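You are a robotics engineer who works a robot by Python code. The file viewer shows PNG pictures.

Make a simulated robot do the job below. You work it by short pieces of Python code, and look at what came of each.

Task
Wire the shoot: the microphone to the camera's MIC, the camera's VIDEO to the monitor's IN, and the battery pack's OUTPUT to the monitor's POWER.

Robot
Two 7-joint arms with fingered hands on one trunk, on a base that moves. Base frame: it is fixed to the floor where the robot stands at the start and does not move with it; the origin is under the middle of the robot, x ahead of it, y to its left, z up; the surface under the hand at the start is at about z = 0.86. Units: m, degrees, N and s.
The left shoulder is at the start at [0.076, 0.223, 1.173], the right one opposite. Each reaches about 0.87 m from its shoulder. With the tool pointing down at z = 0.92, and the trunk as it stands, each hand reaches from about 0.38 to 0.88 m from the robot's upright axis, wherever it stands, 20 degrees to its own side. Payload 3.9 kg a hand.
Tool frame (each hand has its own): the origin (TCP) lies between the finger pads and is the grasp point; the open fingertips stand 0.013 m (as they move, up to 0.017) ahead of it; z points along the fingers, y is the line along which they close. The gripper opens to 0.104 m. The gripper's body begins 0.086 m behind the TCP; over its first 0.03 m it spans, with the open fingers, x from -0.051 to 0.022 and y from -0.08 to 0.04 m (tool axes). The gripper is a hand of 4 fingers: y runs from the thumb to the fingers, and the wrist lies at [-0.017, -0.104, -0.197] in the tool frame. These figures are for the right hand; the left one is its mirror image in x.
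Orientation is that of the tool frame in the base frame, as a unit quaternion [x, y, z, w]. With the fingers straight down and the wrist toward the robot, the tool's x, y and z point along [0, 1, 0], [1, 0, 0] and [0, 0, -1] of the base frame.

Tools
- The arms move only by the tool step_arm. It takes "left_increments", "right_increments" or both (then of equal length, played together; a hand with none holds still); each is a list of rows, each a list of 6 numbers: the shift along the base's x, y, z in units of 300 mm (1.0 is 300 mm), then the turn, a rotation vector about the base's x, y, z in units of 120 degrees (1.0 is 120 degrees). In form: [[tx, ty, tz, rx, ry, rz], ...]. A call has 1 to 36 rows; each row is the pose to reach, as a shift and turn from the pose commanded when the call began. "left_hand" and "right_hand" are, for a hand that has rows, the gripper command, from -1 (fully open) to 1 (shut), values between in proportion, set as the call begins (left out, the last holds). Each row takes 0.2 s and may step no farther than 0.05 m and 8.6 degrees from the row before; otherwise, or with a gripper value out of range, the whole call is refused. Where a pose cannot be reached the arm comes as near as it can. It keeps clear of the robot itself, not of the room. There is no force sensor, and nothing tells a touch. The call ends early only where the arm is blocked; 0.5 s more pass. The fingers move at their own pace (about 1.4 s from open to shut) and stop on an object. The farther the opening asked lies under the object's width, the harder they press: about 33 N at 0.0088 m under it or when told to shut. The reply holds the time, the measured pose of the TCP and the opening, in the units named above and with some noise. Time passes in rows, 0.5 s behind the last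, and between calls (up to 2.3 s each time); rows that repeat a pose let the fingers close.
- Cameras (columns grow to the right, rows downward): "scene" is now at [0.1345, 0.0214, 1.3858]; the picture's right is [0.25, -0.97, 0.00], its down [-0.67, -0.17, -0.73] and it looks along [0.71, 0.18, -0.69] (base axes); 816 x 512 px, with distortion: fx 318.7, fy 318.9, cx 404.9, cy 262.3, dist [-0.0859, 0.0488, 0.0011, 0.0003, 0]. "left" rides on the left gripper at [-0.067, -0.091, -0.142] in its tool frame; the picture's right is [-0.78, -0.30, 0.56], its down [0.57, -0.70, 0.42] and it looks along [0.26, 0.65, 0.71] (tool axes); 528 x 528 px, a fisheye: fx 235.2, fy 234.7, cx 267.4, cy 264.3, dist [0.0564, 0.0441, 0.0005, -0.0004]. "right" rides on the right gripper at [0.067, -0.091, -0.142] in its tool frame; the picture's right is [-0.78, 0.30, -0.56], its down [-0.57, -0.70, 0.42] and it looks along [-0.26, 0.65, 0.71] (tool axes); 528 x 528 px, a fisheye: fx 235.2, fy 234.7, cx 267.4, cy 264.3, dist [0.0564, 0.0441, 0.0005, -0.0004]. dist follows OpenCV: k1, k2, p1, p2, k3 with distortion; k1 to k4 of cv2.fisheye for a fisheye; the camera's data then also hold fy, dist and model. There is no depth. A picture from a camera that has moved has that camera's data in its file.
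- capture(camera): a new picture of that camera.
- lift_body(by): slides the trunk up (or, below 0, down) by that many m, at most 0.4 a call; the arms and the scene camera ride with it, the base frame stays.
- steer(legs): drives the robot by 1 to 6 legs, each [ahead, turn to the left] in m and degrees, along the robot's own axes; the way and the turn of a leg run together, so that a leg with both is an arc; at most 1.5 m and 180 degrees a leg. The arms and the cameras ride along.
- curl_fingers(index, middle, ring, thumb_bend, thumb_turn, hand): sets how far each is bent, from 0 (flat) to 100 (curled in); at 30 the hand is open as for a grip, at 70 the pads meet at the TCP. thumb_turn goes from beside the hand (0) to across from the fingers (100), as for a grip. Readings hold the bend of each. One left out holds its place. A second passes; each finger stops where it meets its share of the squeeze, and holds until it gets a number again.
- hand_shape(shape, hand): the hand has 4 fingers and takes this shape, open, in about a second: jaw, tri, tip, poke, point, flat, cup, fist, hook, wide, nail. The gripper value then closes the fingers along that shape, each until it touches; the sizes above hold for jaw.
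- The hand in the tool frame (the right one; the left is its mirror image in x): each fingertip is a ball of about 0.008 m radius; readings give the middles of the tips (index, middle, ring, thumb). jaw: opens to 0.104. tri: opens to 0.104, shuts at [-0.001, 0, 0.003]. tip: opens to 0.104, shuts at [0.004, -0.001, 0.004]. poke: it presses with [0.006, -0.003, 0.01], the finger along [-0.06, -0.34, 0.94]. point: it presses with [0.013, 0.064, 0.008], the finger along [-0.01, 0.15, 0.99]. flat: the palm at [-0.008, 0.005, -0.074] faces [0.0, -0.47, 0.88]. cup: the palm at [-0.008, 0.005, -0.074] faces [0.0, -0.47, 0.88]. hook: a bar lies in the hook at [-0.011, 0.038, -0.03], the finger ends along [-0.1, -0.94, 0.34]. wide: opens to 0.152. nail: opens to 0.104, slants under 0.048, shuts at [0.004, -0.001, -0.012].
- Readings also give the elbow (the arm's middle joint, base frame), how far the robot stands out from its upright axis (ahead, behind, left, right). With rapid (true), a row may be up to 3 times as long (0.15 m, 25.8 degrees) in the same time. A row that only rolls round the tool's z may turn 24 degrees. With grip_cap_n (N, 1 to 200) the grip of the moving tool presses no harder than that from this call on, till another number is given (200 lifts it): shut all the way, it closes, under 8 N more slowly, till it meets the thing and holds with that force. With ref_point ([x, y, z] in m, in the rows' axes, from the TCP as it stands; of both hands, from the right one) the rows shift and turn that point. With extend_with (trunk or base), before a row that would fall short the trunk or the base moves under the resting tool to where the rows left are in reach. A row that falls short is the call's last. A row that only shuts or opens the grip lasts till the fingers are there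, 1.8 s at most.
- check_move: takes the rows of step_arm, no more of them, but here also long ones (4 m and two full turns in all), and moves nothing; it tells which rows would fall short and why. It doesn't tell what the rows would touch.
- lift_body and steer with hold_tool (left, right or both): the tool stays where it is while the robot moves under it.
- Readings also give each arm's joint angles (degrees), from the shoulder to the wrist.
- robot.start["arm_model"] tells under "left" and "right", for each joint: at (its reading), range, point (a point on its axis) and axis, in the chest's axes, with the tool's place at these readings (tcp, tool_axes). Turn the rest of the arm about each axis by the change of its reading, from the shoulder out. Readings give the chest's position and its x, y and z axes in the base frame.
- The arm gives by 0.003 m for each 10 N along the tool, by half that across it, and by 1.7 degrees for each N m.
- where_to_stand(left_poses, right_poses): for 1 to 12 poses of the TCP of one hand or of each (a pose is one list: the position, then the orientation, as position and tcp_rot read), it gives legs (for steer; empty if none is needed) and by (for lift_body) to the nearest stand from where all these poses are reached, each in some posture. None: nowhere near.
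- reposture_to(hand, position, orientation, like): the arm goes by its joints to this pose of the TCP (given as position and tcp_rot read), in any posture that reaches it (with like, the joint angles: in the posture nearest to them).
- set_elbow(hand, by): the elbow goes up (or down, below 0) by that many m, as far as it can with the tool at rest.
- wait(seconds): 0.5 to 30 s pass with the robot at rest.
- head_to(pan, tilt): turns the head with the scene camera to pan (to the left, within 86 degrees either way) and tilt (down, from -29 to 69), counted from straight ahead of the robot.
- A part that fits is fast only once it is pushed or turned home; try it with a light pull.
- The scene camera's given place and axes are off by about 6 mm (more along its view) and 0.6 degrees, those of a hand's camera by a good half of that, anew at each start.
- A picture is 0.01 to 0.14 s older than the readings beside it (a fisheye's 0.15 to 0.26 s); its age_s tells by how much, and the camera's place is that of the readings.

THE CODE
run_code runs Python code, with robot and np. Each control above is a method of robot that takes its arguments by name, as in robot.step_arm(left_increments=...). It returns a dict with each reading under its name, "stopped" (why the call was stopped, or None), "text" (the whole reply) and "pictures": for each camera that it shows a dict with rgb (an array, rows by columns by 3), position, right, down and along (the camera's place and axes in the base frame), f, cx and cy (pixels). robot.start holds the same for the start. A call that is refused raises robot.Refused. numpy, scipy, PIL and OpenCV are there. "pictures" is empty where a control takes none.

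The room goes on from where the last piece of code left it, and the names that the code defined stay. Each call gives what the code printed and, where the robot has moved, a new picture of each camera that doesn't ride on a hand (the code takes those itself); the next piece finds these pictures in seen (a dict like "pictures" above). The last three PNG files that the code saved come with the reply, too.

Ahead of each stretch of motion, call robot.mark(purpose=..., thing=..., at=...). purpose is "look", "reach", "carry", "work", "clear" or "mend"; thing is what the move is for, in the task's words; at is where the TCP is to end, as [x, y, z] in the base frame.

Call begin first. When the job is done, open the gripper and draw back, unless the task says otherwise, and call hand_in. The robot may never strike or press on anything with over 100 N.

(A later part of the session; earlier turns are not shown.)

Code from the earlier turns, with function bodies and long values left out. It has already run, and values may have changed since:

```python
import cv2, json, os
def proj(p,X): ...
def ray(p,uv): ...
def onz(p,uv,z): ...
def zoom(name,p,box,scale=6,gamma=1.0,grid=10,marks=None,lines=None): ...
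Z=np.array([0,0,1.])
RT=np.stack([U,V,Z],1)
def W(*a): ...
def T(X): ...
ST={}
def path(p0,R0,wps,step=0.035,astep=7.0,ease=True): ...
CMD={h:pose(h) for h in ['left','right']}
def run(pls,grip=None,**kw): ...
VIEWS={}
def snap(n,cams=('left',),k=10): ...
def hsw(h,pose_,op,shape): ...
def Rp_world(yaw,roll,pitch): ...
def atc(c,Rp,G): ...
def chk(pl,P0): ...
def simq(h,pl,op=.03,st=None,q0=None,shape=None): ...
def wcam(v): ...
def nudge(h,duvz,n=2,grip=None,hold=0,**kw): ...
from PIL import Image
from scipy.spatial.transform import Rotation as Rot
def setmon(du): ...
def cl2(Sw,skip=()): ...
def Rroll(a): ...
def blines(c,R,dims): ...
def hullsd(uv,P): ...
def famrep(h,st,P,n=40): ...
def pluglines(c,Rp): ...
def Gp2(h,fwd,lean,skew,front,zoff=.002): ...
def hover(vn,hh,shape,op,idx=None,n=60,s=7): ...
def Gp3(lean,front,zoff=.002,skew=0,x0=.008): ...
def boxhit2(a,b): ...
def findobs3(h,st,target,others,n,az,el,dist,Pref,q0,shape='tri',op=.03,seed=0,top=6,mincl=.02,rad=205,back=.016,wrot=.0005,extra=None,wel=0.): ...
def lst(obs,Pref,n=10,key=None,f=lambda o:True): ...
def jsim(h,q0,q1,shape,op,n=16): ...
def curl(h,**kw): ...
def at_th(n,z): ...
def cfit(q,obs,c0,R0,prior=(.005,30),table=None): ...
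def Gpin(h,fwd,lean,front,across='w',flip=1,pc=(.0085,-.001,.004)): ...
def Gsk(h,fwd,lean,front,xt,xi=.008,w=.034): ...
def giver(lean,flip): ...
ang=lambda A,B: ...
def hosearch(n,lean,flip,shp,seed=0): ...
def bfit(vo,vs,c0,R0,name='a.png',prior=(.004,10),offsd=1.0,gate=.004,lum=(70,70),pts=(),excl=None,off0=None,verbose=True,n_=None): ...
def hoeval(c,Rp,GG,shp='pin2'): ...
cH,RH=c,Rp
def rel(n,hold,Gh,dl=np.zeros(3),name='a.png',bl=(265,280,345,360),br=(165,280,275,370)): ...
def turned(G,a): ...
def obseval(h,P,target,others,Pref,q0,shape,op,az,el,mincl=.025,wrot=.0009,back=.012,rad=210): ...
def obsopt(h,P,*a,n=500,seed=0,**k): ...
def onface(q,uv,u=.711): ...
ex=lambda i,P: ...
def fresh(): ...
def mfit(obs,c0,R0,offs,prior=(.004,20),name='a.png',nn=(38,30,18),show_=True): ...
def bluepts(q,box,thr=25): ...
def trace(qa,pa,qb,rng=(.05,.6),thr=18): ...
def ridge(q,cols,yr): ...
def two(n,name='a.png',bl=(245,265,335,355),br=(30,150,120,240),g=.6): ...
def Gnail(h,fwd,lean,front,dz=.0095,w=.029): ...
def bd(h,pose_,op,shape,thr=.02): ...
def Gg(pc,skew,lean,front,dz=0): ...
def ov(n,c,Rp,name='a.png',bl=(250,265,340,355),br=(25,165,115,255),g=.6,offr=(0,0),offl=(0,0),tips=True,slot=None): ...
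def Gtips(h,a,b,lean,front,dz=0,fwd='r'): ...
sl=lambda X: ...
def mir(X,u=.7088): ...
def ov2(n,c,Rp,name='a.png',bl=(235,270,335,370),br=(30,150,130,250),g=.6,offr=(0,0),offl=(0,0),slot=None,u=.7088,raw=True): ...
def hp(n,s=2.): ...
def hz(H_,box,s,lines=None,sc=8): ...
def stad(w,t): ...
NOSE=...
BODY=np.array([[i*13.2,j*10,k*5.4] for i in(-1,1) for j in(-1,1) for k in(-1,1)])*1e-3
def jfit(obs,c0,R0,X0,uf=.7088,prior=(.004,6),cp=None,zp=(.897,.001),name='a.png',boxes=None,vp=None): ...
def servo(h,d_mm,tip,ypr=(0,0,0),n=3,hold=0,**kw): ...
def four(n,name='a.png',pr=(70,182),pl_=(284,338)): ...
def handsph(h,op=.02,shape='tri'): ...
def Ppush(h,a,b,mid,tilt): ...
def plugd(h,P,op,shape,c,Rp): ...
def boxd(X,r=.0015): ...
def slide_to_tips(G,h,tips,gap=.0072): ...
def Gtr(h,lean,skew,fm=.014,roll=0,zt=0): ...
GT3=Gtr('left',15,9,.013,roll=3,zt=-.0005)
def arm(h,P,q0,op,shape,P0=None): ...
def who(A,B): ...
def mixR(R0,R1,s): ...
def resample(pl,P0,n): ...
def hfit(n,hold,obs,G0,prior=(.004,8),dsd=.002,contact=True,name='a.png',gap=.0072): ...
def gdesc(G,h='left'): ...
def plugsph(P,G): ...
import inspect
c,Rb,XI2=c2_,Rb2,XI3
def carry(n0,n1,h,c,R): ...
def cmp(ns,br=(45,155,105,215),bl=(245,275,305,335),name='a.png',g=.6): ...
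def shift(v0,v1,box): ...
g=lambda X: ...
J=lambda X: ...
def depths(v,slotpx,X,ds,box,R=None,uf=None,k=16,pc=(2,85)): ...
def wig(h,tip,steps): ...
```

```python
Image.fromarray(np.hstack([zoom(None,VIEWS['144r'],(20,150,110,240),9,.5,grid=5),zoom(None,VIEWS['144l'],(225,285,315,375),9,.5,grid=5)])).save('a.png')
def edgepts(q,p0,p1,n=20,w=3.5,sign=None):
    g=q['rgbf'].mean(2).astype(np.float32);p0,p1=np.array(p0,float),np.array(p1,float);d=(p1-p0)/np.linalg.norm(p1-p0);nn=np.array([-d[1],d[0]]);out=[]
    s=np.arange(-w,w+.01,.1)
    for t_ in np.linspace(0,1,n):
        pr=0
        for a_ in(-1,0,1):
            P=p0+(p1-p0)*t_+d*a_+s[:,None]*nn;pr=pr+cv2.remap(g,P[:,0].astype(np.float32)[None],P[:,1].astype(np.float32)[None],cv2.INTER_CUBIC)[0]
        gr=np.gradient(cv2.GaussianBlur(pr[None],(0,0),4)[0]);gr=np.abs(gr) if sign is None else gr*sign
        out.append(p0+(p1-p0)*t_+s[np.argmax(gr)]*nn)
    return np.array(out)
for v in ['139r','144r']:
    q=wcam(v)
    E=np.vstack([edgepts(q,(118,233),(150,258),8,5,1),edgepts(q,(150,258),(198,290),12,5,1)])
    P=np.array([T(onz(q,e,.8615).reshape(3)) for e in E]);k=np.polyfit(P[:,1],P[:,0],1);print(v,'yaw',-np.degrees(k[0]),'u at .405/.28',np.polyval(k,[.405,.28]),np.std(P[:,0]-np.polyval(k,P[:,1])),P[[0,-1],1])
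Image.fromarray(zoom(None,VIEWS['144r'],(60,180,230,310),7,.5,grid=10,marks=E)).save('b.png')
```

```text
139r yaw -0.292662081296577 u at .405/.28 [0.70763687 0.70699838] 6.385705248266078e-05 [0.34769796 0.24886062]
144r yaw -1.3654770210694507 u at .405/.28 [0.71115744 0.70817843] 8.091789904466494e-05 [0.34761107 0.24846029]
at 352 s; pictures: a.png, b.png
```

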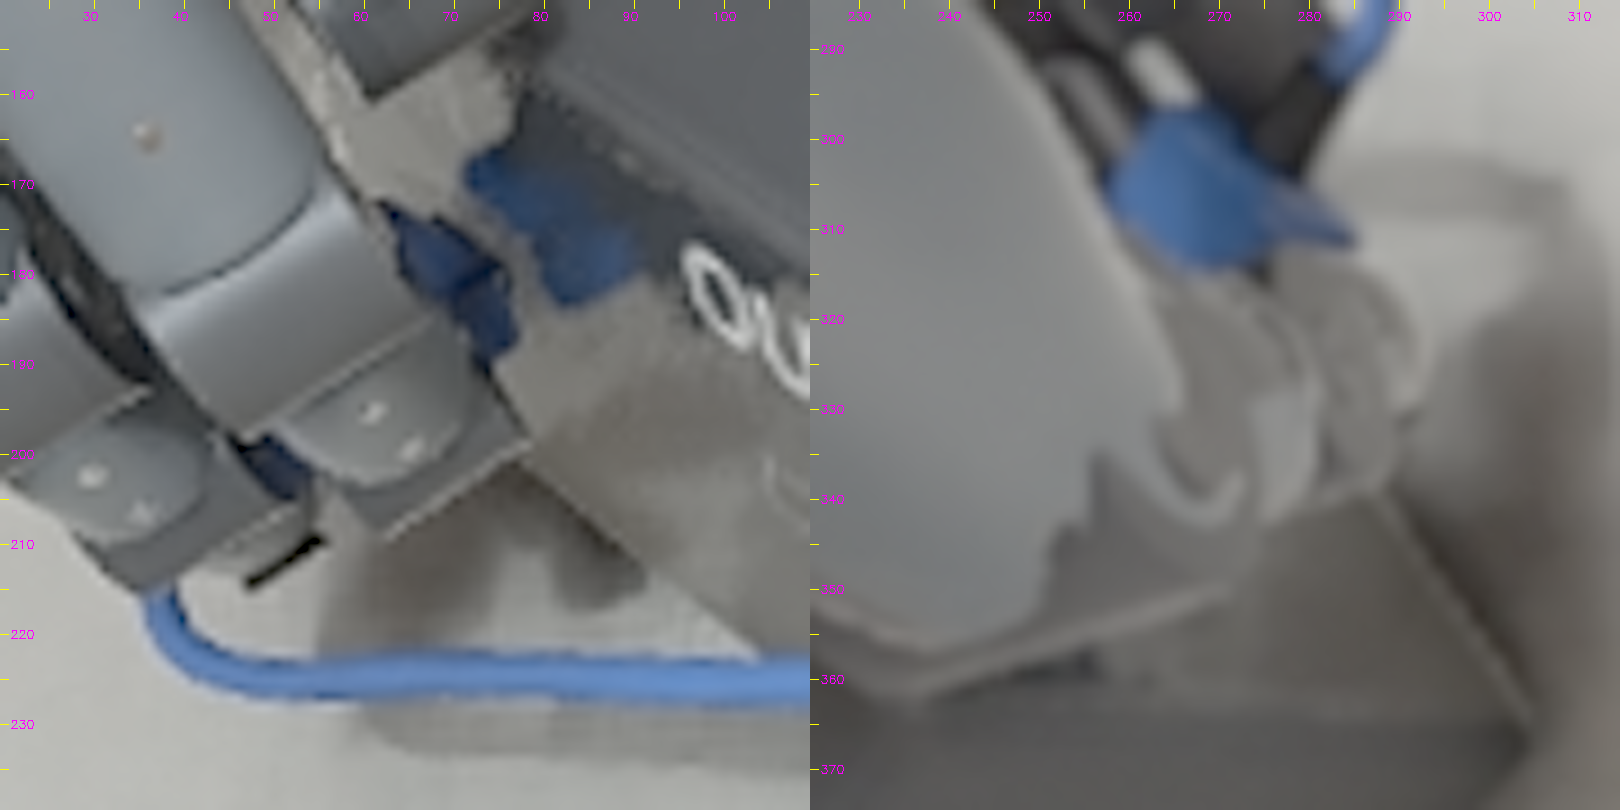

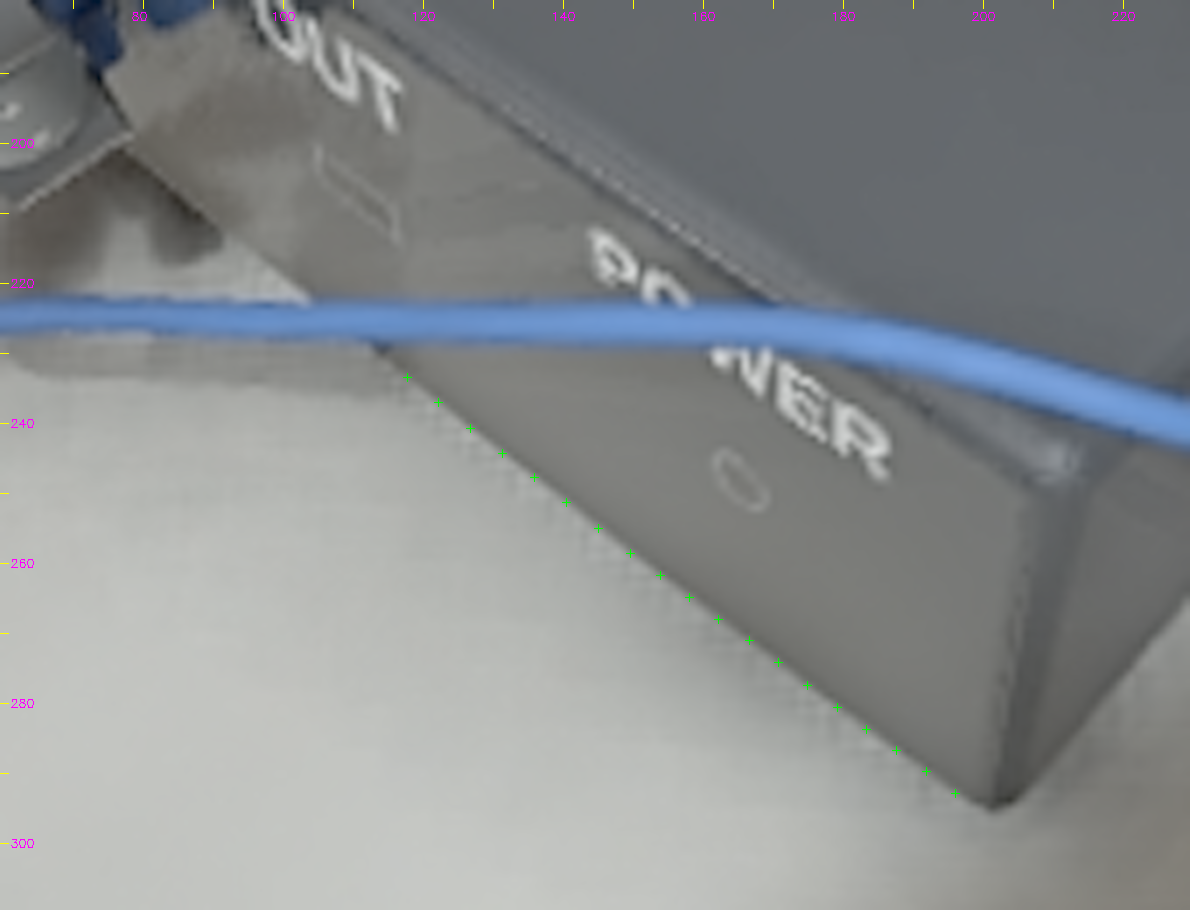

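```python
MY=[-1.1]
_mir0=mir
def mir(P,uf):
    n=Rp_world(MY[0],0,0)[:,0];X0=W(uf,.405,.9);P=np.atleast_2d(P);return P-2*((P-X0)@n)[:,None]*n
XI4=XI2+W(.003,0,0)
c144,R144=carry('139','144','left',c,Rb)
obs={'144l':[('p',(-23.2,0,0),(283,293),0.8),('h',BODY,[(261.3,299.3),(257.8,305.3),(282,306.8),(285.3,311)],0.4),('s',(-.6,34.7,-34.3),(305.3,366),0.9),('e',(0.7122,0.8626),[(289,343),(301,360)],0.7)],
'144r':[('h',BODY,[(62,171.5),(64.5,172.9),(66.5,174.3),(76,183),(77.2,186.5),(75.5,189),(53,205.3)],0.35),('l',[(13.2,-10,5.4),(13.2,-10,-5.4)],[(74.6,180),(75.5,182.5)],.5),('l',[(13.2,-10,5.4),(-13.2,-10,5.4)],[(73.5,179.5),(70,182)],.6),('mh',BODY,[(84,183.6),(90,180.5),(79.3,180.5),(72,167),(76,165.3)],0.7),('s',(0,0,0),(72.2,179.0),0.35),('e',(0.7120,0.8626),[(80,203),(91,211.5)],0.7)]}
r_=jfit(obs,c144,R144,XI4,uf=.7118,prior=(.003,5),boxes={'144l':(230,280,320,370),'144r':(40,155,100,215)})
print(T(c144),Rot.from_matrix(RT.T@R144).as_euler('ZYX',degrees=True))
```

```text
c [0.6944 0.4033 0.8982] yaw,roll,pitch [1.1 3.  3.5] +- [1.1 1.4 1.9] slot [0.7118 0.406  0.8966] 
tip-slot mm [ 5.  -2.3  2.9] +- [0.3 1.  0.9] cams [ 0.5  0.6  1.   1.7  0.3 -1.1] 
res [-0.2  0.5  0.5 -1.1  0.5 -0.1  1.8 -0.   0.3  0.2  0.1  0.3  0.1  1.4
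  0.5 -1.9  2.4 -0.9 -0.5 -0.4 -0.6 -1.  -1.6 -0.3 -0.8 -0.8  2.  -1.3
 -0.2 -0.2]
[0.69344692 0.40533074 0.89657199] [-1.58418606 -1.93033172  0.10518586]
at 352 s; pictures: a.png
```

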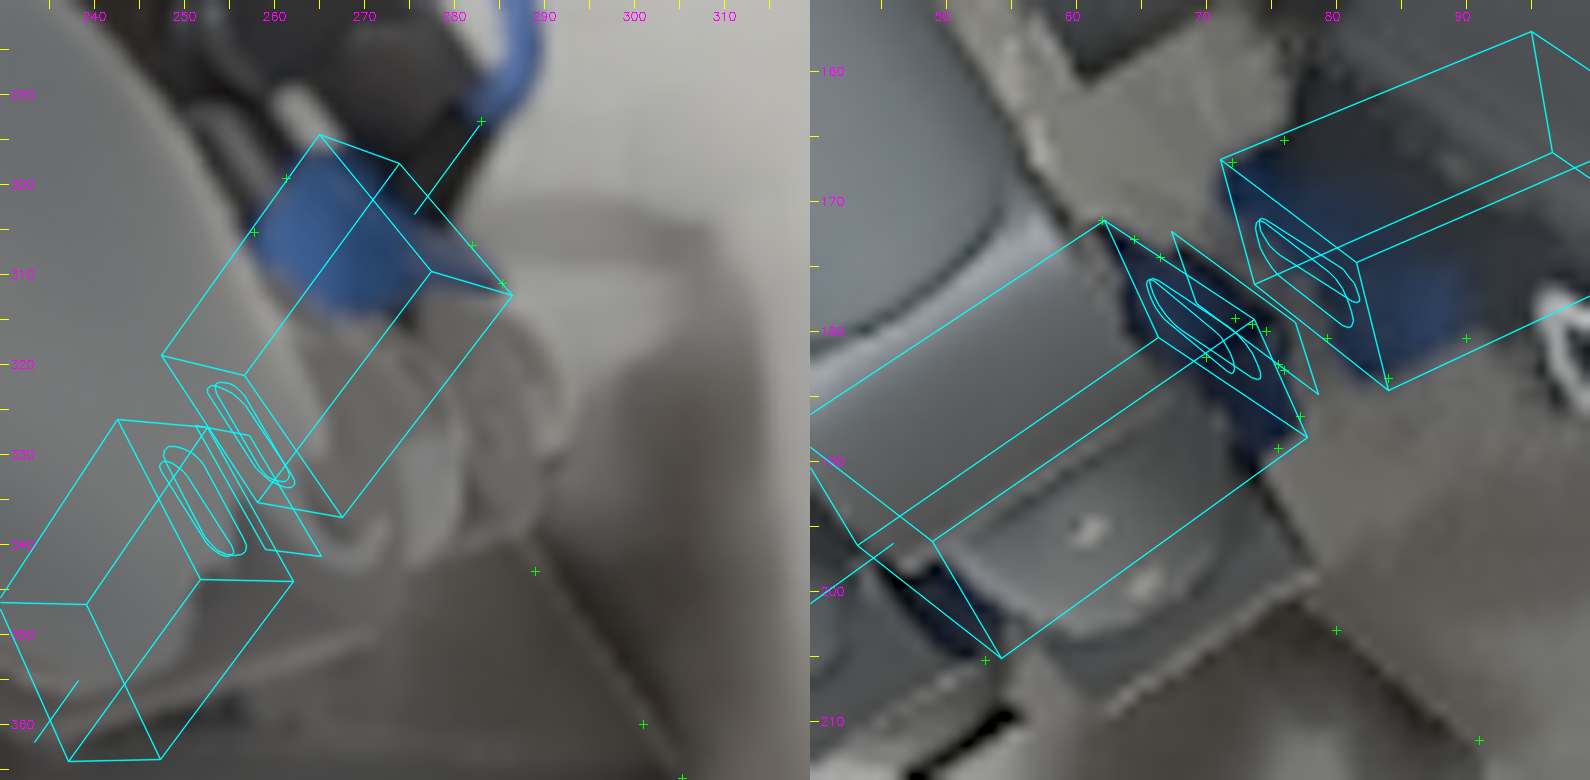

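```python
tip=XI4+W(.004,0,0)
steps=[((4,0,0),(0,0,0)),((8,0,0),(-.5,0,0)),((11,0,0),(-1,0,0)),((11.5,1.5,0),(-2,0,0)),((11.5,0,1.8),(-1.5,0,0)),((11.5,-1.5,0),(0,0,0)),((11.5,0,-1.8),(-1,0,0)),((12,1.5,-.5),(-2,0,0)),((12,.5,1),(-1.5,0,0)),((12.5,0,0),(-1,0,0))]
run({'left':wig('left',tip,steps)})
snap('145',('left','right'),k=16)
cmp(['143','144','145'])
print(np.round(ST['left_fingertips'],4).tolist())
def monyaw(v):
    q=wcam(v);E=np.vstack([edgepts(q,(118,233),(150,258),8,5,1),edgepts(q,(150,258),(198,290),12,5,1)])
    P=np.array([T(onz(q,e,.8615).reshape(3)) for e in E]);k=np.polyfit(P[:,1],P[:,0],1);print(v,'yaw',-np.degrees(k[0]).round(2),'u at .405/.28',np.polyval(k,[.405,.28]).round(4))
for v in['141r','142r','143r','144r','145r']: monyaw(v)
print(shift('139r','145r',(92,176,122,202)))
```

```text
left t 354.5 uvz [0.689  0.4094 0.9011] err mm [-6.2  1.2 -0.3] rot err [ 0.05  0.11 -0.62] open 0.0134 q [57.4, 41.4, -65.1, 70.1, 111.8, -56.9, -89.2] elbow [0.4  0.67 1.21] chest z 1.3032
["left joints allow a turn about the tool's z of: [110.0, -30.0]"]
[[-0.0093, 0.0155, 0.0028], [0.0112, 0.0148, 0.0048], [0.0302, -0.0042, -0.0641], [-0.0033, -0.0119, 0.0023]]
141r yaw -0.26 u at .405/.28 [0.7083 0.7077]
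142r yaw -0.86 u at .405/.28 [0.7104 0.7085]
143r yaw -1.33 u at .405/.28 [0.7114 0.7085]
144r yaw -1.37 u at .405/.28 [0.7112 0.7082]
145r yaw -0.56 u at .405/.28 [0.7094 0.7082]
[ 3.1  -1.59  0.9 ]
at 354 s; pictures: scene, a.png
```

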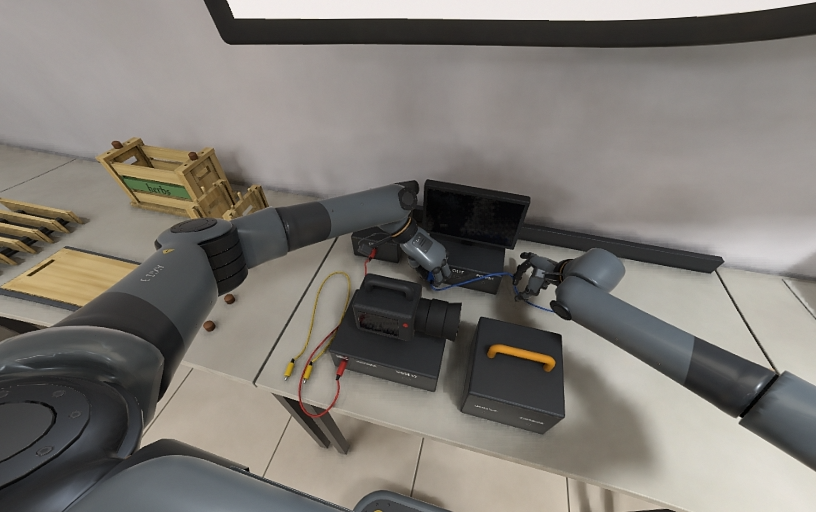

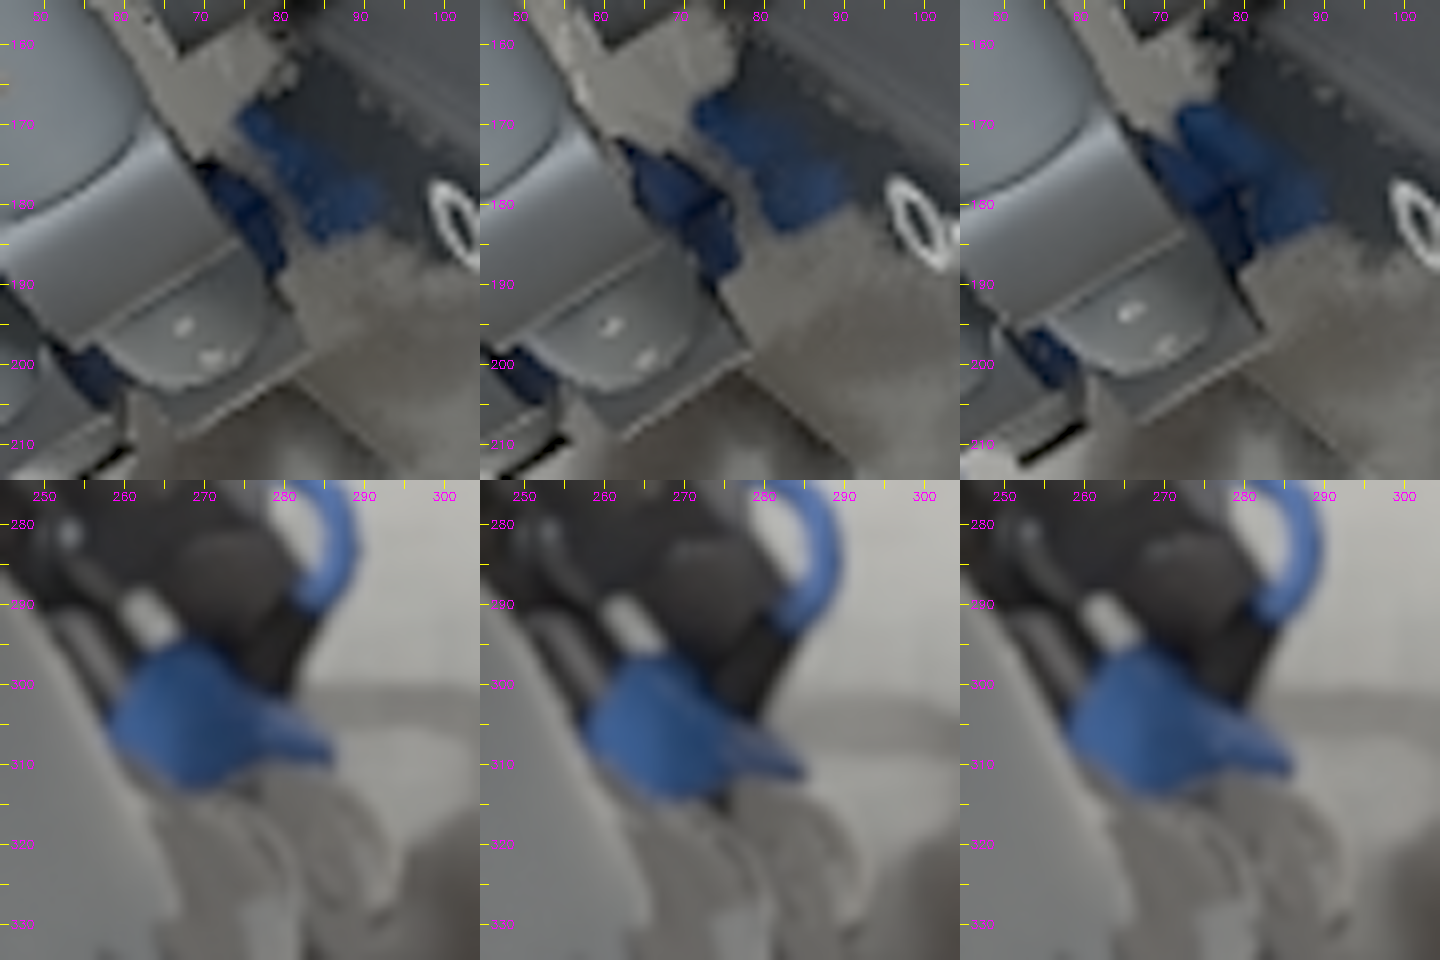

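```python
nudge('left',(-12,0,0),n=4)
snap('146',('left','right'),k=16)
print(shift('139r','146r',(92,176,122,202)));monyaw('146r')
Image.fromarray(np.vstack([depths('145r',(75.0,179.2),XI2,[None,8.2,9.2],(60,162,93,195)),depths('146r',(72.4,179.0),XI2,[None,8.2,9.2],(58,162,91,195))])).save('a.png')
```

```text
left t 355.6 uvz [0.6868 0.4091 0.9007] err mm [ 3.6  0.9 -0.7] rot err [-0.01 -0.32 -0.13] open 0.0132 q [56.5, 43.4, -65.2, 73.9, 110.8, -54.9, -87.3] elbow [0.39 0.68 1.21] chest z 1.3021
["left joints allow a turn about the tool's z of: [120.0, -30.0]"]
[ 0.01 -2.05  0.91]
146r yaw -1.34 u at .405/.28 [0.7111 0.7081]
at 356 s; pictures: scene, a.png
```

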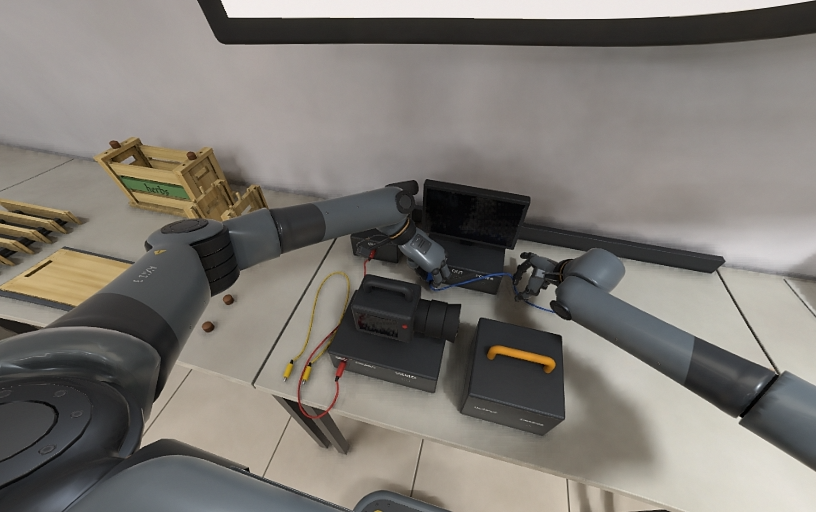

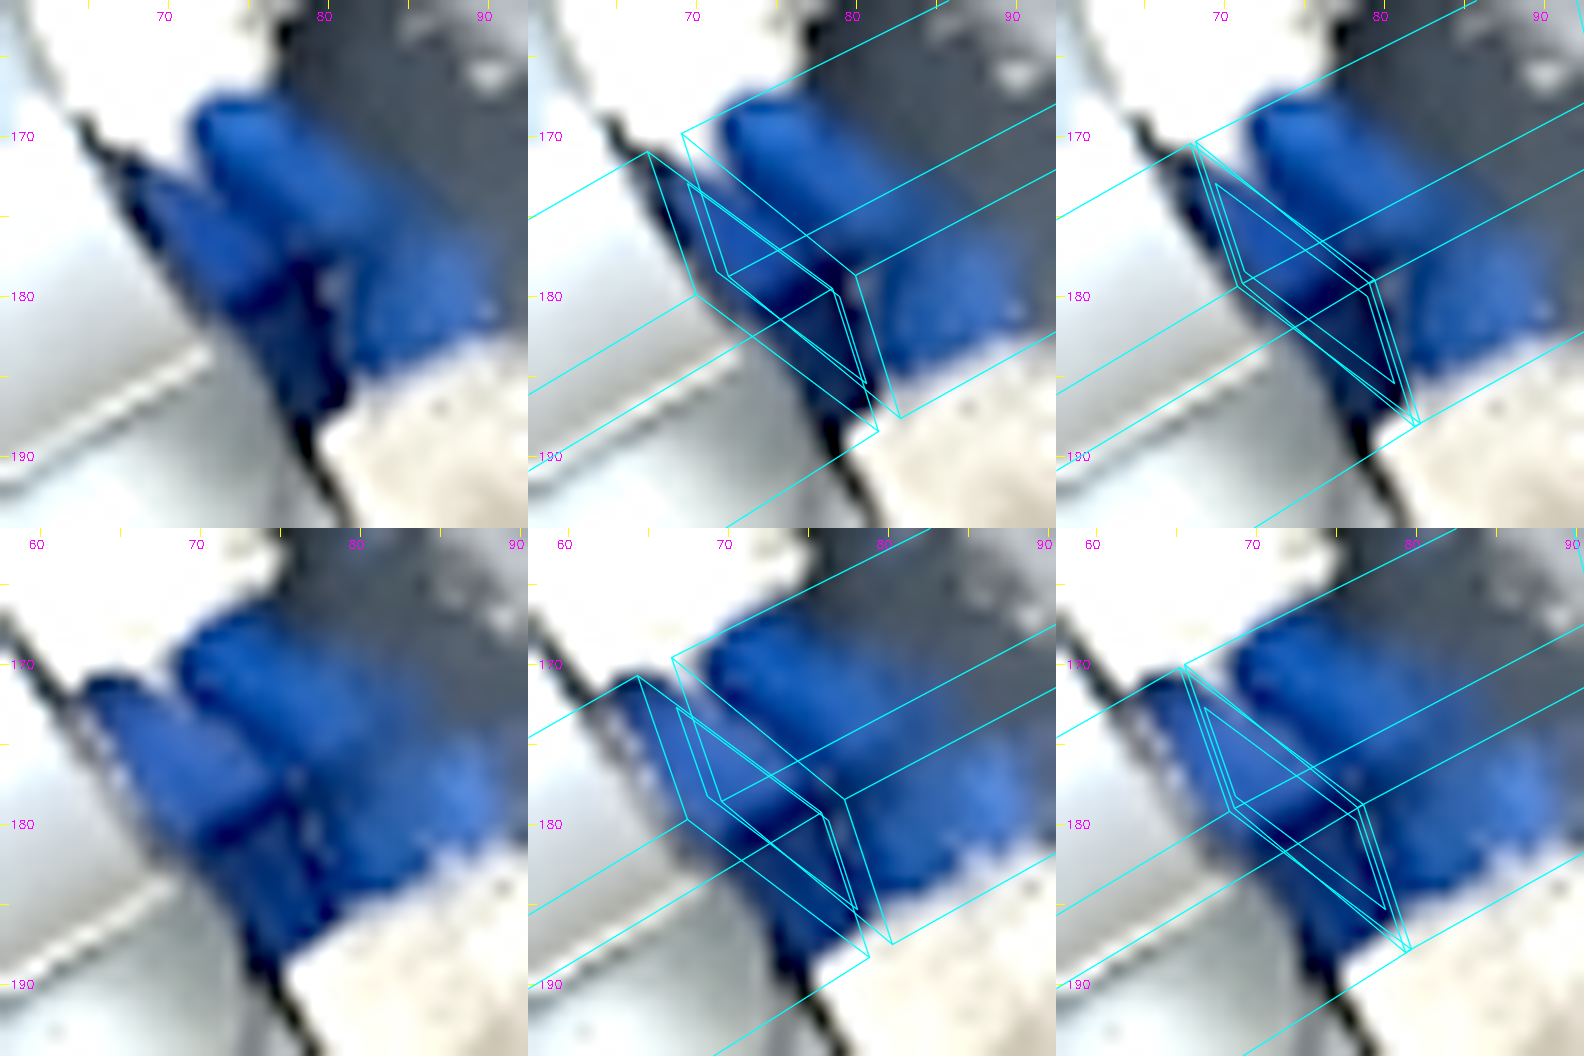

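```python
snap('146',('scene',),k=8)
```

```text
at 356 s; pictures: none, as the robot has not moved
```

```python
for k in ['GG','GT3','GL','cH','RH','PG','PGpre','PV']:
    print(k,globals().get(k))
print({k:ST[k] for k in ST if k.startswith('right')})
Image.fromarray(zoom(None,VIEWS['146s'],(400,220,816,440),4,.8,grid=10)).save('a.png')
Image.fromarray(np.hstack([zoom(None,VIEWS['146l'],(170,150,250,230),10,.8,grid=5),zoom(None,VIEWS['146r'],(410,440,490,520),10,.8,grid=5)])).save('b.png')
```

```text
GG {'c': array([ 0.0136325 , -0.002     ,  0.00830668]), 'Rp': array([[-0.76604444,  0.64278761,  0.        ],
       [ 0.        ,  0.        , -1.        ],
       [-0.64278761, -0.76604444, -0.        ]]), 'tip': np.float64(0.022699999999999998), 'hl': np.float64(0.0132), 'nose': 0.0095}
GT3 {'c': array([ 0.00765401, -0.00099192,  0.00476494]), 'Rp': array([[ 0.95403368, -0.1428413 ,  0.26346936],
       [-0.15110409, -0.98845374,  0.01125888],
       [ 0.25881905, -0.05055265, -0.96460206]]), 'tip': 0.0227, 'hl': 0.0132, 'nose': 0.0095}
GL {'c': array([ 0.0087667 , -0.00053629,  0.00412766]), 'Rp': array([[ 0.95116629, -0.2008974 ,  0.23435638],
       [-0.21770731, -0.9748363 ,  0.04793458],
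       [ 0.21882918, -0.09661486, -0.97096826]]), 'tip': 0.0227, 'hl': 0.0132, 'nose': 0.0095}
cH [ 0.70091058 -0.06081213  1.02471281]
RH [[ 0.0636129   0.46849659 -0.88117214]
 [-0.93891117  0.32734491  0.10625973]
 [ 0.33822953  0.82058288  0.46070004]]
PG (array([ 0.70255273, -0.07662852,  1.02716053]), array([[ 0.25241349,  0.88117214, -0.39977879],
       [ 0.92966093, -0.10625973,  0.35275972],
       [ 0.26836165, -0.46070004, -0.84601271]]))
PGpre (array([ 0.71454609, -0.08721131,  1.05254091]), array([[ 0.25241349,  0.88117214, -0.39977879],
       [ 0.92966093, -0.10625973,  0.35275972],
       [ 0.26836165, -0.46070004, -0.84601271]]))
PV (array([0.73227828, 0.00974735, 0.89823121]), array([[ 0.10993762,  0.99383172, -0.01456799],
       [ 0.95784101, -0.10201944,  0.26857518],
       [ 0.26543232, -0.04348033, -0.96314856]]))
{'right_position': [0.7332, 0.008, 0.8978], 'right_tcp_rot': [0.737, 0.661, 0.087, -0.107], 'right_opening': 0.0335, 'right_shape': 'fingers', 'right_bend': [56.0, 0.0, 100.0, 59.0, 94.0], 'right_fingertips': [[0.0092, 0.0258, 0.0037], [-0.0111, 0.1065, -0.0195], [-0.0307, -0.0091, -0.0606], [0.009, -0.0222, 0.0028]], 'right_joint angles': [43.8, 49.3, -65.1, 90.4, 45.1, -39.5, 56.0], 'right_elbow': [0.3064, -0.1626, 1.1779], "right joints allow a turn about the tool's z of": [120.0, -20.0]}
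at 356 s; pictures: a.png, b.png
```

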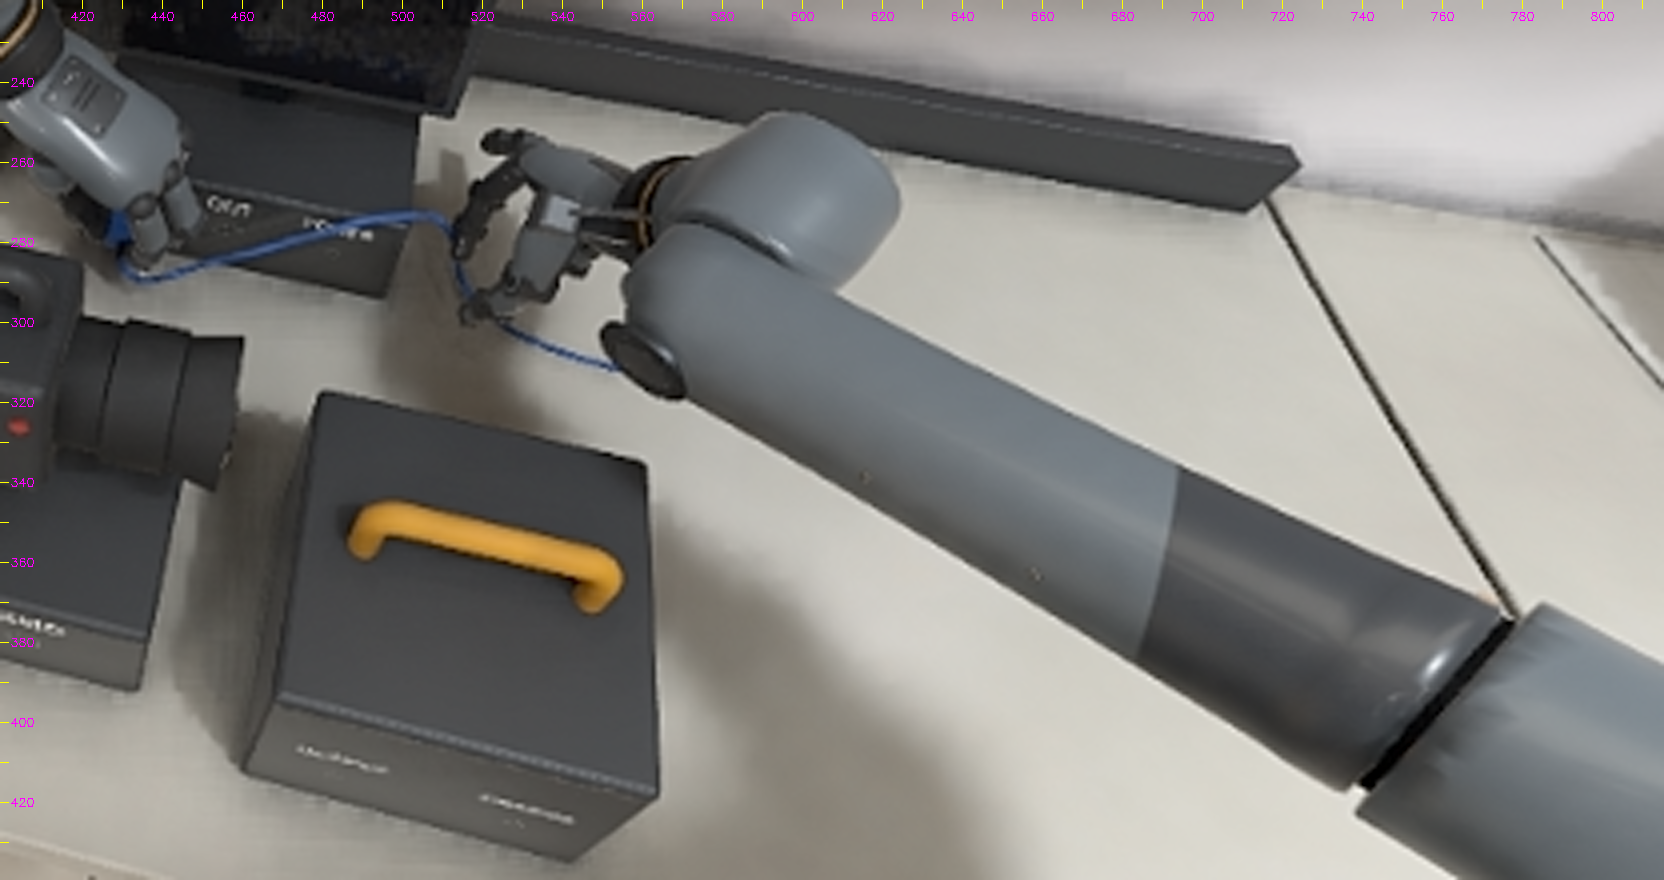

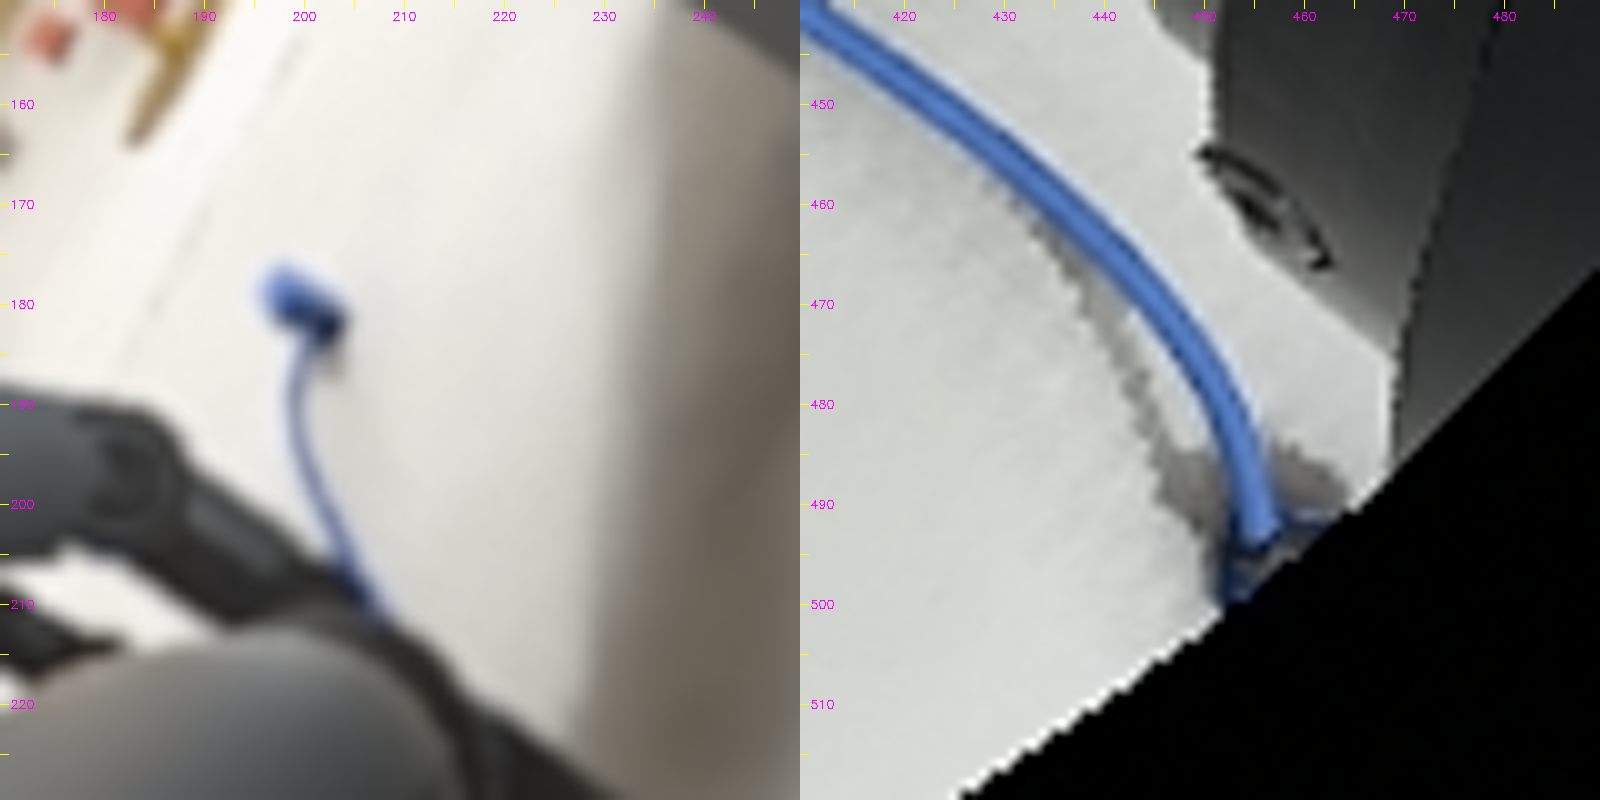

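```python
qr,qs,ql=wcam('146r'),wcam('146s'),wcam('146l')
def bluemask(q):
    f=q['rgbf'];return (f[...,2]-f[...,0]>25)
from scipy.ndimage import distance_transform_edt,map_coordinates
cr=np.array([(37,215),(38.5,221),(45,224),(70,224),(100,225),(135,225),(170,225.5),(200,231),(230,240),(250,248),(260,262),(262,290),(264,318),(310,378),(355,408),(400,435),(430,456),(448,475),(455.5,492)])
cs=np.array([(429,284),(431,288),(436,289),(450,286),(465,281.5),(480,277),(495,273.5),(505,273),(511,276),(514,285),(517,293),(526,302),(540,307.5),(553,311)])
from scipy.interpolate import interp1d
d_=np.r_[0,np.cumsum(np.linalg.norm(np.diff(cs,axis=0),axis=1))];CS=interp1d(d_,cs,axis=0,kind='cubic')(np.linspace(0,d_[-1],400))
for e in cr:
    d=ray(qr,e).reshape(3);s=np.linspace(.08,.45,740);P=qr['position']+s[:,None]*d;P=P[P[:,2]>.86];uv=proj(qs,P);D=np.linalg.norm(uv[:,None]-CS[None],axis=2).min(1)
    loc=[i for i in range(1,len(D)-1) if D[i]<=D[i-1] and D[i]<=D[i+1] and D[i]<4]
    print(e,[(T(P[i]).round(3).tolist(),round(D[i],1)) for i in loc][:4],'table',T(onz(qr,e,.864).reshape(3)).round(3))
print(T(onz(ql,(200,180),.871).reshape(3)),T(onz(qr,(455.5,493.5),.871).reshape(3)))
print([ (k,globals().get(k)) for k in('b1','b2')])
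```

```text
[ 37. 215.] [([0.657, 0.357, 0.923], np.float64(0.3)), ([0.657, 0.358, 0.923], np.float64(0.2)), ([0.657, 0.358, 0.922], np.float64(0.2)), ([0.657, 0.359, 0.921], np.float64(0.1))] table [0.67  0.429 0.864]
[ 38.5 221. ] [([0.658, 0.372, 0.906], np.float64(1.1)), ([0.658, 0.372, 0.905], np.float64(1.1)), ([0.658, 0.374, 0.904], np.float64(1.0)), ([0.659, 0.375, 0.903], np.float64(1.0))] table [0.667 0.421 0.864]
[ 45. 224.] [([0.661, 0.373, 0.898], np.float64(1.6)), ([0.662, 0.374, 0.898], np.float64(1.6)), ([0.662, 0.376, 0.896], np.float64(1.6)), ([0.662, 0.376, 0.895], np.float64(1.6))] table [0.669 0.412 0.864]
[ 70. 224.] [([0.676, 0.36, 0.894], np.float64(0.6)), ([0.677, 0.362, 0.893], np.float64(0.5)), ([0.677, 0.364, 0.891], np.float64(0.4)), ([0.677, 0.364, 0.89], np.float64(0.4))] table [0.686 0.391 0.864]
[100. 225.] [([0.69, 0.337, 0.898], np.float64(0.5)), ([0.691, 0.338, 0.896], np.float64(0.4)), ([0.692, 0.339, 0.895], np.float64(0.3)), ([0.692, 0.341, 0.893], np.float64(0.2))] table [0.704 0.366 0.864]
[135. 225.] [([0.703, 0.307, 0.909], np.float64(0.4)), ([0.704, 0.307, 0.908], np.float64(0.3)), ([0.704, 0.308, 0.907], np.float64(0.2)), ([0.705, 0.309, 0.906], np.float64(0.1))] table [0.727 0.34  0.864]
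[170.  225.5] [([0.681, 0.251, 0.969], np.float64(2.4)), ([0.682, 0.252, 0.967], np.float64(2.4)), ([0.682, 0.252, 0.967], np.float64(2.4)), ([0.707, 0.274, 0.929], np.float64(0.7))] table [0.749 0.313 0.864]
[200. 231.] [([0.683, 0.236, 0.974], np.float64(0.1)), ([0.684, 0.237, 0.973], np.float64(0.1)), ([0.685, 0.238, 0.972], np.float64(0.2)), ([0.698, 0.245, 0.954], np.float64(1.3))] table [0.764 0.285 0.864]
[230. 240.] [([0.71, 0.232, 0.945], np.float64(0.3)), ([0.712, 0.233, 0.944], np.float64(0.1)), ([0.713, 0.233, 0.942], np.float64(0.0)), ([0.714, 0.234, 0.94], np.float64(0.1))] table [0.775 0.255 0.864]
[250. 248.] [([0.741, 0.226, 0.912], np.float64(0.2)), ([0.742, 0.226, 0.909], np.float64(0.1)), ([0.745, 0.227, 0.907], np.float64(0.1)), ([0.747, 0.227, 0.904], np.float64(0.2))] table [0.78  0.234 0.864]
[260. 262.] [([0.743, 0.214, 0.901], np.float64(0.0))] table [0.771 0.217 0.864]
[262. 290.] [([0.739, 0.201, 0.874], np.float64(0.1))] table [0.745 0.201 0.864]
[264. 318.] [] table [0.721 0.186 0.864]
[310. 378.] [([0.695, 0.127, 0.864], np.float64(0.2)), ([0.695, 0.126, 0.863], np.float64(0.2))] table [0.695 0.127 0.864]
[355. 408.] [] table [0.69  0.075 0.864]
[400. 435.] [] table [0.685 0.016 0.864]
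[430. 456.] [] table [ 0.678 -0.032  0.864]
[448. 475.] [] table [ 0.667 -0.066  0.864]
[455.5 492. ] [] table [ 0.653 -0.082  0.864]
[ 0.64811702 -0.09960167  0.871     ] [ 0.65042359 -0.07195901  0.871     ]
[('b1', (array([ 0.63892335, -0.28411174,  0.871     ]), np.float64(-100.25521598469287), array([0.0264, 0.02  , 0.0108]))), ('b2', (array([ 0.60211575, -0.25600104,  0.871     ]), np.float64(-109.52714123598136), array([0.027, 0.02 , 0.011])))]
at 356 s; pictures: none, as the robot has not moved
```

```python
print(handsph('right',.011,'pin2').round(3).tolist())
print(Rot.from_matrix(RT.T@RH).as_euler('ZYX',degrees=True))
cb2=W(.6467,-.0993,.871);yb2=-109.5
def Rstand(yaw,flip=1): d=Rp_world(yaw,0,0)[:,0];return np.stack([d,flip*Z,np.cross(d,flip*Z)],1)
for lean in(-20,-25,-30,-35,-40):
  for front in(.008,.010):
    G_=Gpin('right','r',lean,front,'t',1,pc=(.0085,-.002,.004))
    P=atc(cb2,Rstand(yb2),G_);P=(P[0]+Z*.002,P[1]);Sw=hsw('right',P,.011,'pin2')
    o=np.argsort(Sw[:,2]-Sw[:,3])[:4]
    PR=atc(cH,RH,G_);PL=atc(cH,RH,GT3)
    print(lean,front,'table clr',[(int(i),round((Sw[i,2]-Sw[i,3]-.861)*1e3,1)) for i in o],'hand-over',who(hsw('left',PL,.02,'tri'),hsw('right',PR,.011,'pin2')),who(hsw('left',PL,.036,'tri'),hsw('right',PR,.011,'pin2')),'ik',[np.round(x,3) if np.isscalar(x) else x.round() for x in arm('right',P,ST['right_joint angles'],.011,'pin2')[:3]],[np.round(x,3) if np.isscalar(x) else x.round() for x in arm('right',PR,ST['right_joint angles'],.011,'pin2')[:3]])
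print(arm('left',PL,ST['left_joint angles'],.02,'tri')[:3])
print([k for k in VIEWS][-90:])
```

```text
[[0.008, 0.014, 0.003, 0.008], [0.009, 0.024, -0.014, 0.01], [0.009, 0.034, -0.034, 0.012], [0.012, 0.03, -0.052, 0.011], [0.012, 0.028, -0.076, 0.014], [0.008, -0.014, 0.002, 0.009], [0.007, -0.024, -0.018, 0.011], [0.004, -0.031, -0.045, 0.015], [0.002, -0.034, -0.07, 0.017], [0.0, -0.035, -0.09, 0.018], [-0.011, 0.106, -0.019, 0.009], [-0.011, 0.087, -0.033, 0.01], [-0.011, 0.067, -0.047, 0.011], [-0.011, 0.047, -0.062, 0.01], [-0.011, 0.028, -0.076, 0.014], [-0.033, 0.025, -0.038, 0.01], [-0.032, 0.0, -0.044, 0.01], [-0.03, -0.004, -0.063, 0.009], [-0.034, 0.025, -0.058, 0.01], [-0.034, 0.024, -0.078, 0.013], [0.002, -0.005, -0.087, 0.021], [-0.03, -0.005, -0.087, 0.021], [0.0, -0.03, -0.105, 0.023], [-0.028, -0.03, -0.105, 0.026], [-0.015, -0.055, -0.125, 0.034], [-0.017, -0.072, -0.153, 0.036], [-0.017, -0.104, -0.197, 0.038], [0.07, -0.097, -0.149, 0.022], [0.04, -0.085, -0.148, 0.012]]
[-71.82403251 -19.76904427  60.68882859]
-20 0.008 table clr [(0, np.float64(4.6)), (5, np.float64(4.7)), (10, np.float64(17.9)), (1, np.float64(18.9))] hand-over (np.float64(3.7), 6, 6) (np.float64(5.2), 6, 6) ik [array([ 18.,  76., -52.,  91.,  43., -18.,  71.]), np.float64(0.0), np.float64(52.825)] [array([ 67.,  54., -67.,  85.,  76., -79.,  35.]), np.float64(0.0), np.float64(36.385)]
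-20 0.01 table clr [(0, np.float64(4.6)), (5, np.float64(4.7)), (10, np.float64(17.9)), (1, np.float64(18.9))] hand-over (np.float64(1.8), 6, 6) (np.float64(3.5), 6, 6) ik [array([ 18.,  76., -52.,  91.,  43., -18.,  71.]), np.float64(0.0), np.float64(52.746)] [array([ 67.,  54., -67.,  85.,  76., -79.,  35.]), np.float64(0.0), np.float64(36.383)]
-25 0.008 table clr [(0, np.float64(4.5)), (5, np.float64(4.6)), (10, np.float64(15.6)), (1, np.float64(18.3))] hand-over (np.float64(5.6), 6, 6) (np.float64(7.1), 6, 6) ik [array([ 18.,  77., -54.,  90.,  51., -12.,  67.]), np.float64(0.0), np.float64(54.154)] [array([ 66.,  55., -65.,  84.,  79., -77.,  35.]), np.float64(0.0), np.float64(38.224)]
-25 0.01 table clr [(0, np.float64(4.5)), (5, np.float64(4.6)), (10, np.float64(15.6)), (1, np.float64(18.3))] hand-over (np.float64(3.7), 6, 6) (np.float64(5.4), 6, 6) ik [array([ 18.,  77., -54.,  90.,  51., -13.,  67.]), np.float64(0.0), np.float64(54.077)] [array([ 66.,  55., -65.,  85.,  79., -77.,  36.]), np.float64(0.0), np.float64(38.241)]
-30 0.008 table clr [(0, np.float64(4.4)), (5, np.float64(4.5)), (10, np.float64(13.2)), (1, np.float64(17.6))] hand-over (np.float64(6.0), 5, 5) (np.float64(9.0), 6, 6) ik [array([ 23.,  79., -61.,  89.,  63.,  -6.,  61.]), np.float64(0.0), np.float64(55.373)] [array([ 64.,  56., -63.,  84.,  83., -75.,  35.]), np.float64(0.0), np.float64(40.029)]
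-30 0.01 table clr [(0, np.float64(4.4)), (5, np.float64(4.5)), (10, np.float64(13.2)), (1, np.float64(17.6))] hand-over (np.float64(5.0), 5, 5) (np.float64(7.3), 6, 6) ik [array([ 22.,  78., -60.,  89.,  62.,  -6.,  61.]), np.float64(0.0), np.float64(55.31)] [array([ 64.,  56., -63.,  84.,  83., -75.,  36.]), np.float64(0.0), np.float64(40.068)]
-35 0.008 table clr [(0, np.float64(4.3)), (5, np.float64(4.4)), (10, np.float64(10.7)), (15, np.float64(12.6))] hand-over (np.float64(6.2), 5, 5) (np.float64(10.9), 6, 6) ik [array([ 42.,  81., -90.,  87.,  75.,   9.,  62.]), np.float64(0.0), np.float64(57.18)] [array([ 63.,  57., -61.,  83.,  86., -73.,  35.]), np.float64(0.0), np.float64(41.824)]
-35 0.01 table clr [(0, np.float64(4.3)), (5, np.float64(4.4)), (10, np.float64(10.7)), (15, np.float64(12.6))] hand-over (np.float64(5.1), 5, 5) (np.float64(9.2), 6, 6) ik [array([ 41.,  81., -88.,  87.,  75.,   8.,  61.]), np.float64(0.0), np.float64(56.976)] [array([ 63.,  57., -61.,  83.,  86., -73.,  36.]), np.float64(0.0), np.float64(41.885)]
-40 0.008 table clr [(0, np.float64(4.2)), (5, np.float64(4.2)), (15, np.float64(7.5)), (10, np.float64(8.1))] hand-over (np.float64(6.3), 5, 5) (np.float64(11.9), 5, 5) ik [array([ 47.,  79., -99.,  83.,  69.,  19.,  74.]), np.float64(0.0), np.float64(47.547)] [array([ 61.,  58., -60.,  82.,  89., -71.,  35.]), np.float64(0.0), np.float64(43.585)]
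-40 0.01 table clr [(0, np.float64(4.2)), (5, np.float64(4.2)), (15, np.float64(7.5)), (10, np.float64(8.1))] hand-over (np.float64(5.3), 5, 5) (np.float64(11.1), 6, 6) ik [array([ 47.,  79., -99.,  83.,  69.,  18.,  73.]), np.float64(0.0), np.float64(48.23)] [array([ 61.,  58., -60.,  83.,  89., -71.,  35.]), np.float64(0.0), np.float64(43.673)]
(array([ 86.47406039,  12.05765384, -93.24907562,  79.73071787,
        54.93415999, -52.99725713, -73.51760501]), np.float64(2.726957881751251e-05), np.float64(35.057653839341135))
['105l', '105r', '106l', '106r', '106s', '107l', '107r', '108l', '108r', '108s', '109l', '109r', '110l', '110r', '111l', '111r', '112l', '112r', '113l', '113r', '114l', '114r', '115l', '115r', '116l', '116r', '117l', '117r', '118l', '118r', '119l', '119r', '120l', '120r', '121l', '121r', '122l', '122r', '122s', '123l', '123r', '123s', '124l', '124r', '125l', '125r', '125s', '126l', '126r', '127l', '127r', '128l', '128r', '129l', '129r', '130l', '130r', '131l', '131r', '132l', '132r', '133l', '133r', '134l', '134r', '135l', '135r', '136l', '136r', '137l', '137r', '138l', '138r', '139l', '139r', '140l', '140r', '141l', '141r', '142l', '142r', '143l', '143r', '144l', '144r', '145l', '145r', '146l', '146r', '146s']
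at 356 s; pictures: none, as the robot has not moved
```

```python
setmon(.095)
GG2=Gpin('right','r',-30,.009,'t',1,pc=(.0085,-.002,.004))
Pp=atc(cb2+Z*.002,Rstand(yb2),GG2);Ppre=(Pp[0]+Z*.032,Pp[1])
p,R=CMD['right']
plR=path(p,R,[(p+W(-.005,-.03,.05),R),(Ppre[0]+W(.01,.06,.025),mixR(R,Ppre[1],.8)),Ppre])
PLg=atc(cH,RH,GT3);PLw=(PLg[0]+RH[:,2]*.06+RH[:,1]*.0,PLg[1])
p,R=CMD['left']
plL=[(p,R)]*2+path(p,R,[(p-R[:,2]*.045,R),(W(.675,.33,1.005),mixR(R,PLw[1],.25)),PLw],step=.033)
print(len(plL),len(plR),chk(plL,CMD['left']),chk(plR,CMD['right']),T(PLw[0]))
n=max(len(plL),len(plR));plR2=[CMD['right']]*0+plR+[plR[-1]]*(n-len(plR));plL2=plL+[plL[-1]]*(n-len(plL))
SL,qL=simq('left',plL2,.036,shape='tri');SR,qR=simq('right',plR2,.033,shape='pin2')
print([who(a_,b_)[0] for a_,b_ in zip(SL,SR)])
print([round(min(v[0] for k,v in cl2(s_).items())*1e3) for s_ in SL])
```

```text
18 12 (np.float64(0.031), np.float64(6.5)) (np.float64(0.033), np.float64(4.2)) [0.63670912 0.11493705 1.05090104]
left 18 rows err 0.0001 margin 38 q [ 89.  15. -92.  92.  53. -59. -65.] elbow [0.45 0.5  1.3 ] {'mon': (0.01, 1, 16)}
right 18 rows err 0.0000 margin 40 q [ 21.  83. -57.  94.  65.  -8.  61.] elbow [ 0.21 -0.18  1.26] {}
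[np.float64(165.1), np.float64(178.3), np.float64(212.2), np.float64(246.5), np.float64(262.5), np.float64(263.7), np.float64(264.1), np.float64(265.8), np.float64(270.2), np.float64(274.2), np.float64(266.3), np.float64(250.6), np.float64(226.8), np.float64(204.1), np.float64(182.5), np.float64(162.3), np.float64(151.0), np.float64(145.5)]
[10, 10, 15, 23, 37, 51, 63, 73, 79, 79, 77, 75, 72, 69, 65, 61, 58, 57]
at 356 s; pictures: none, as the robot has not moved
```

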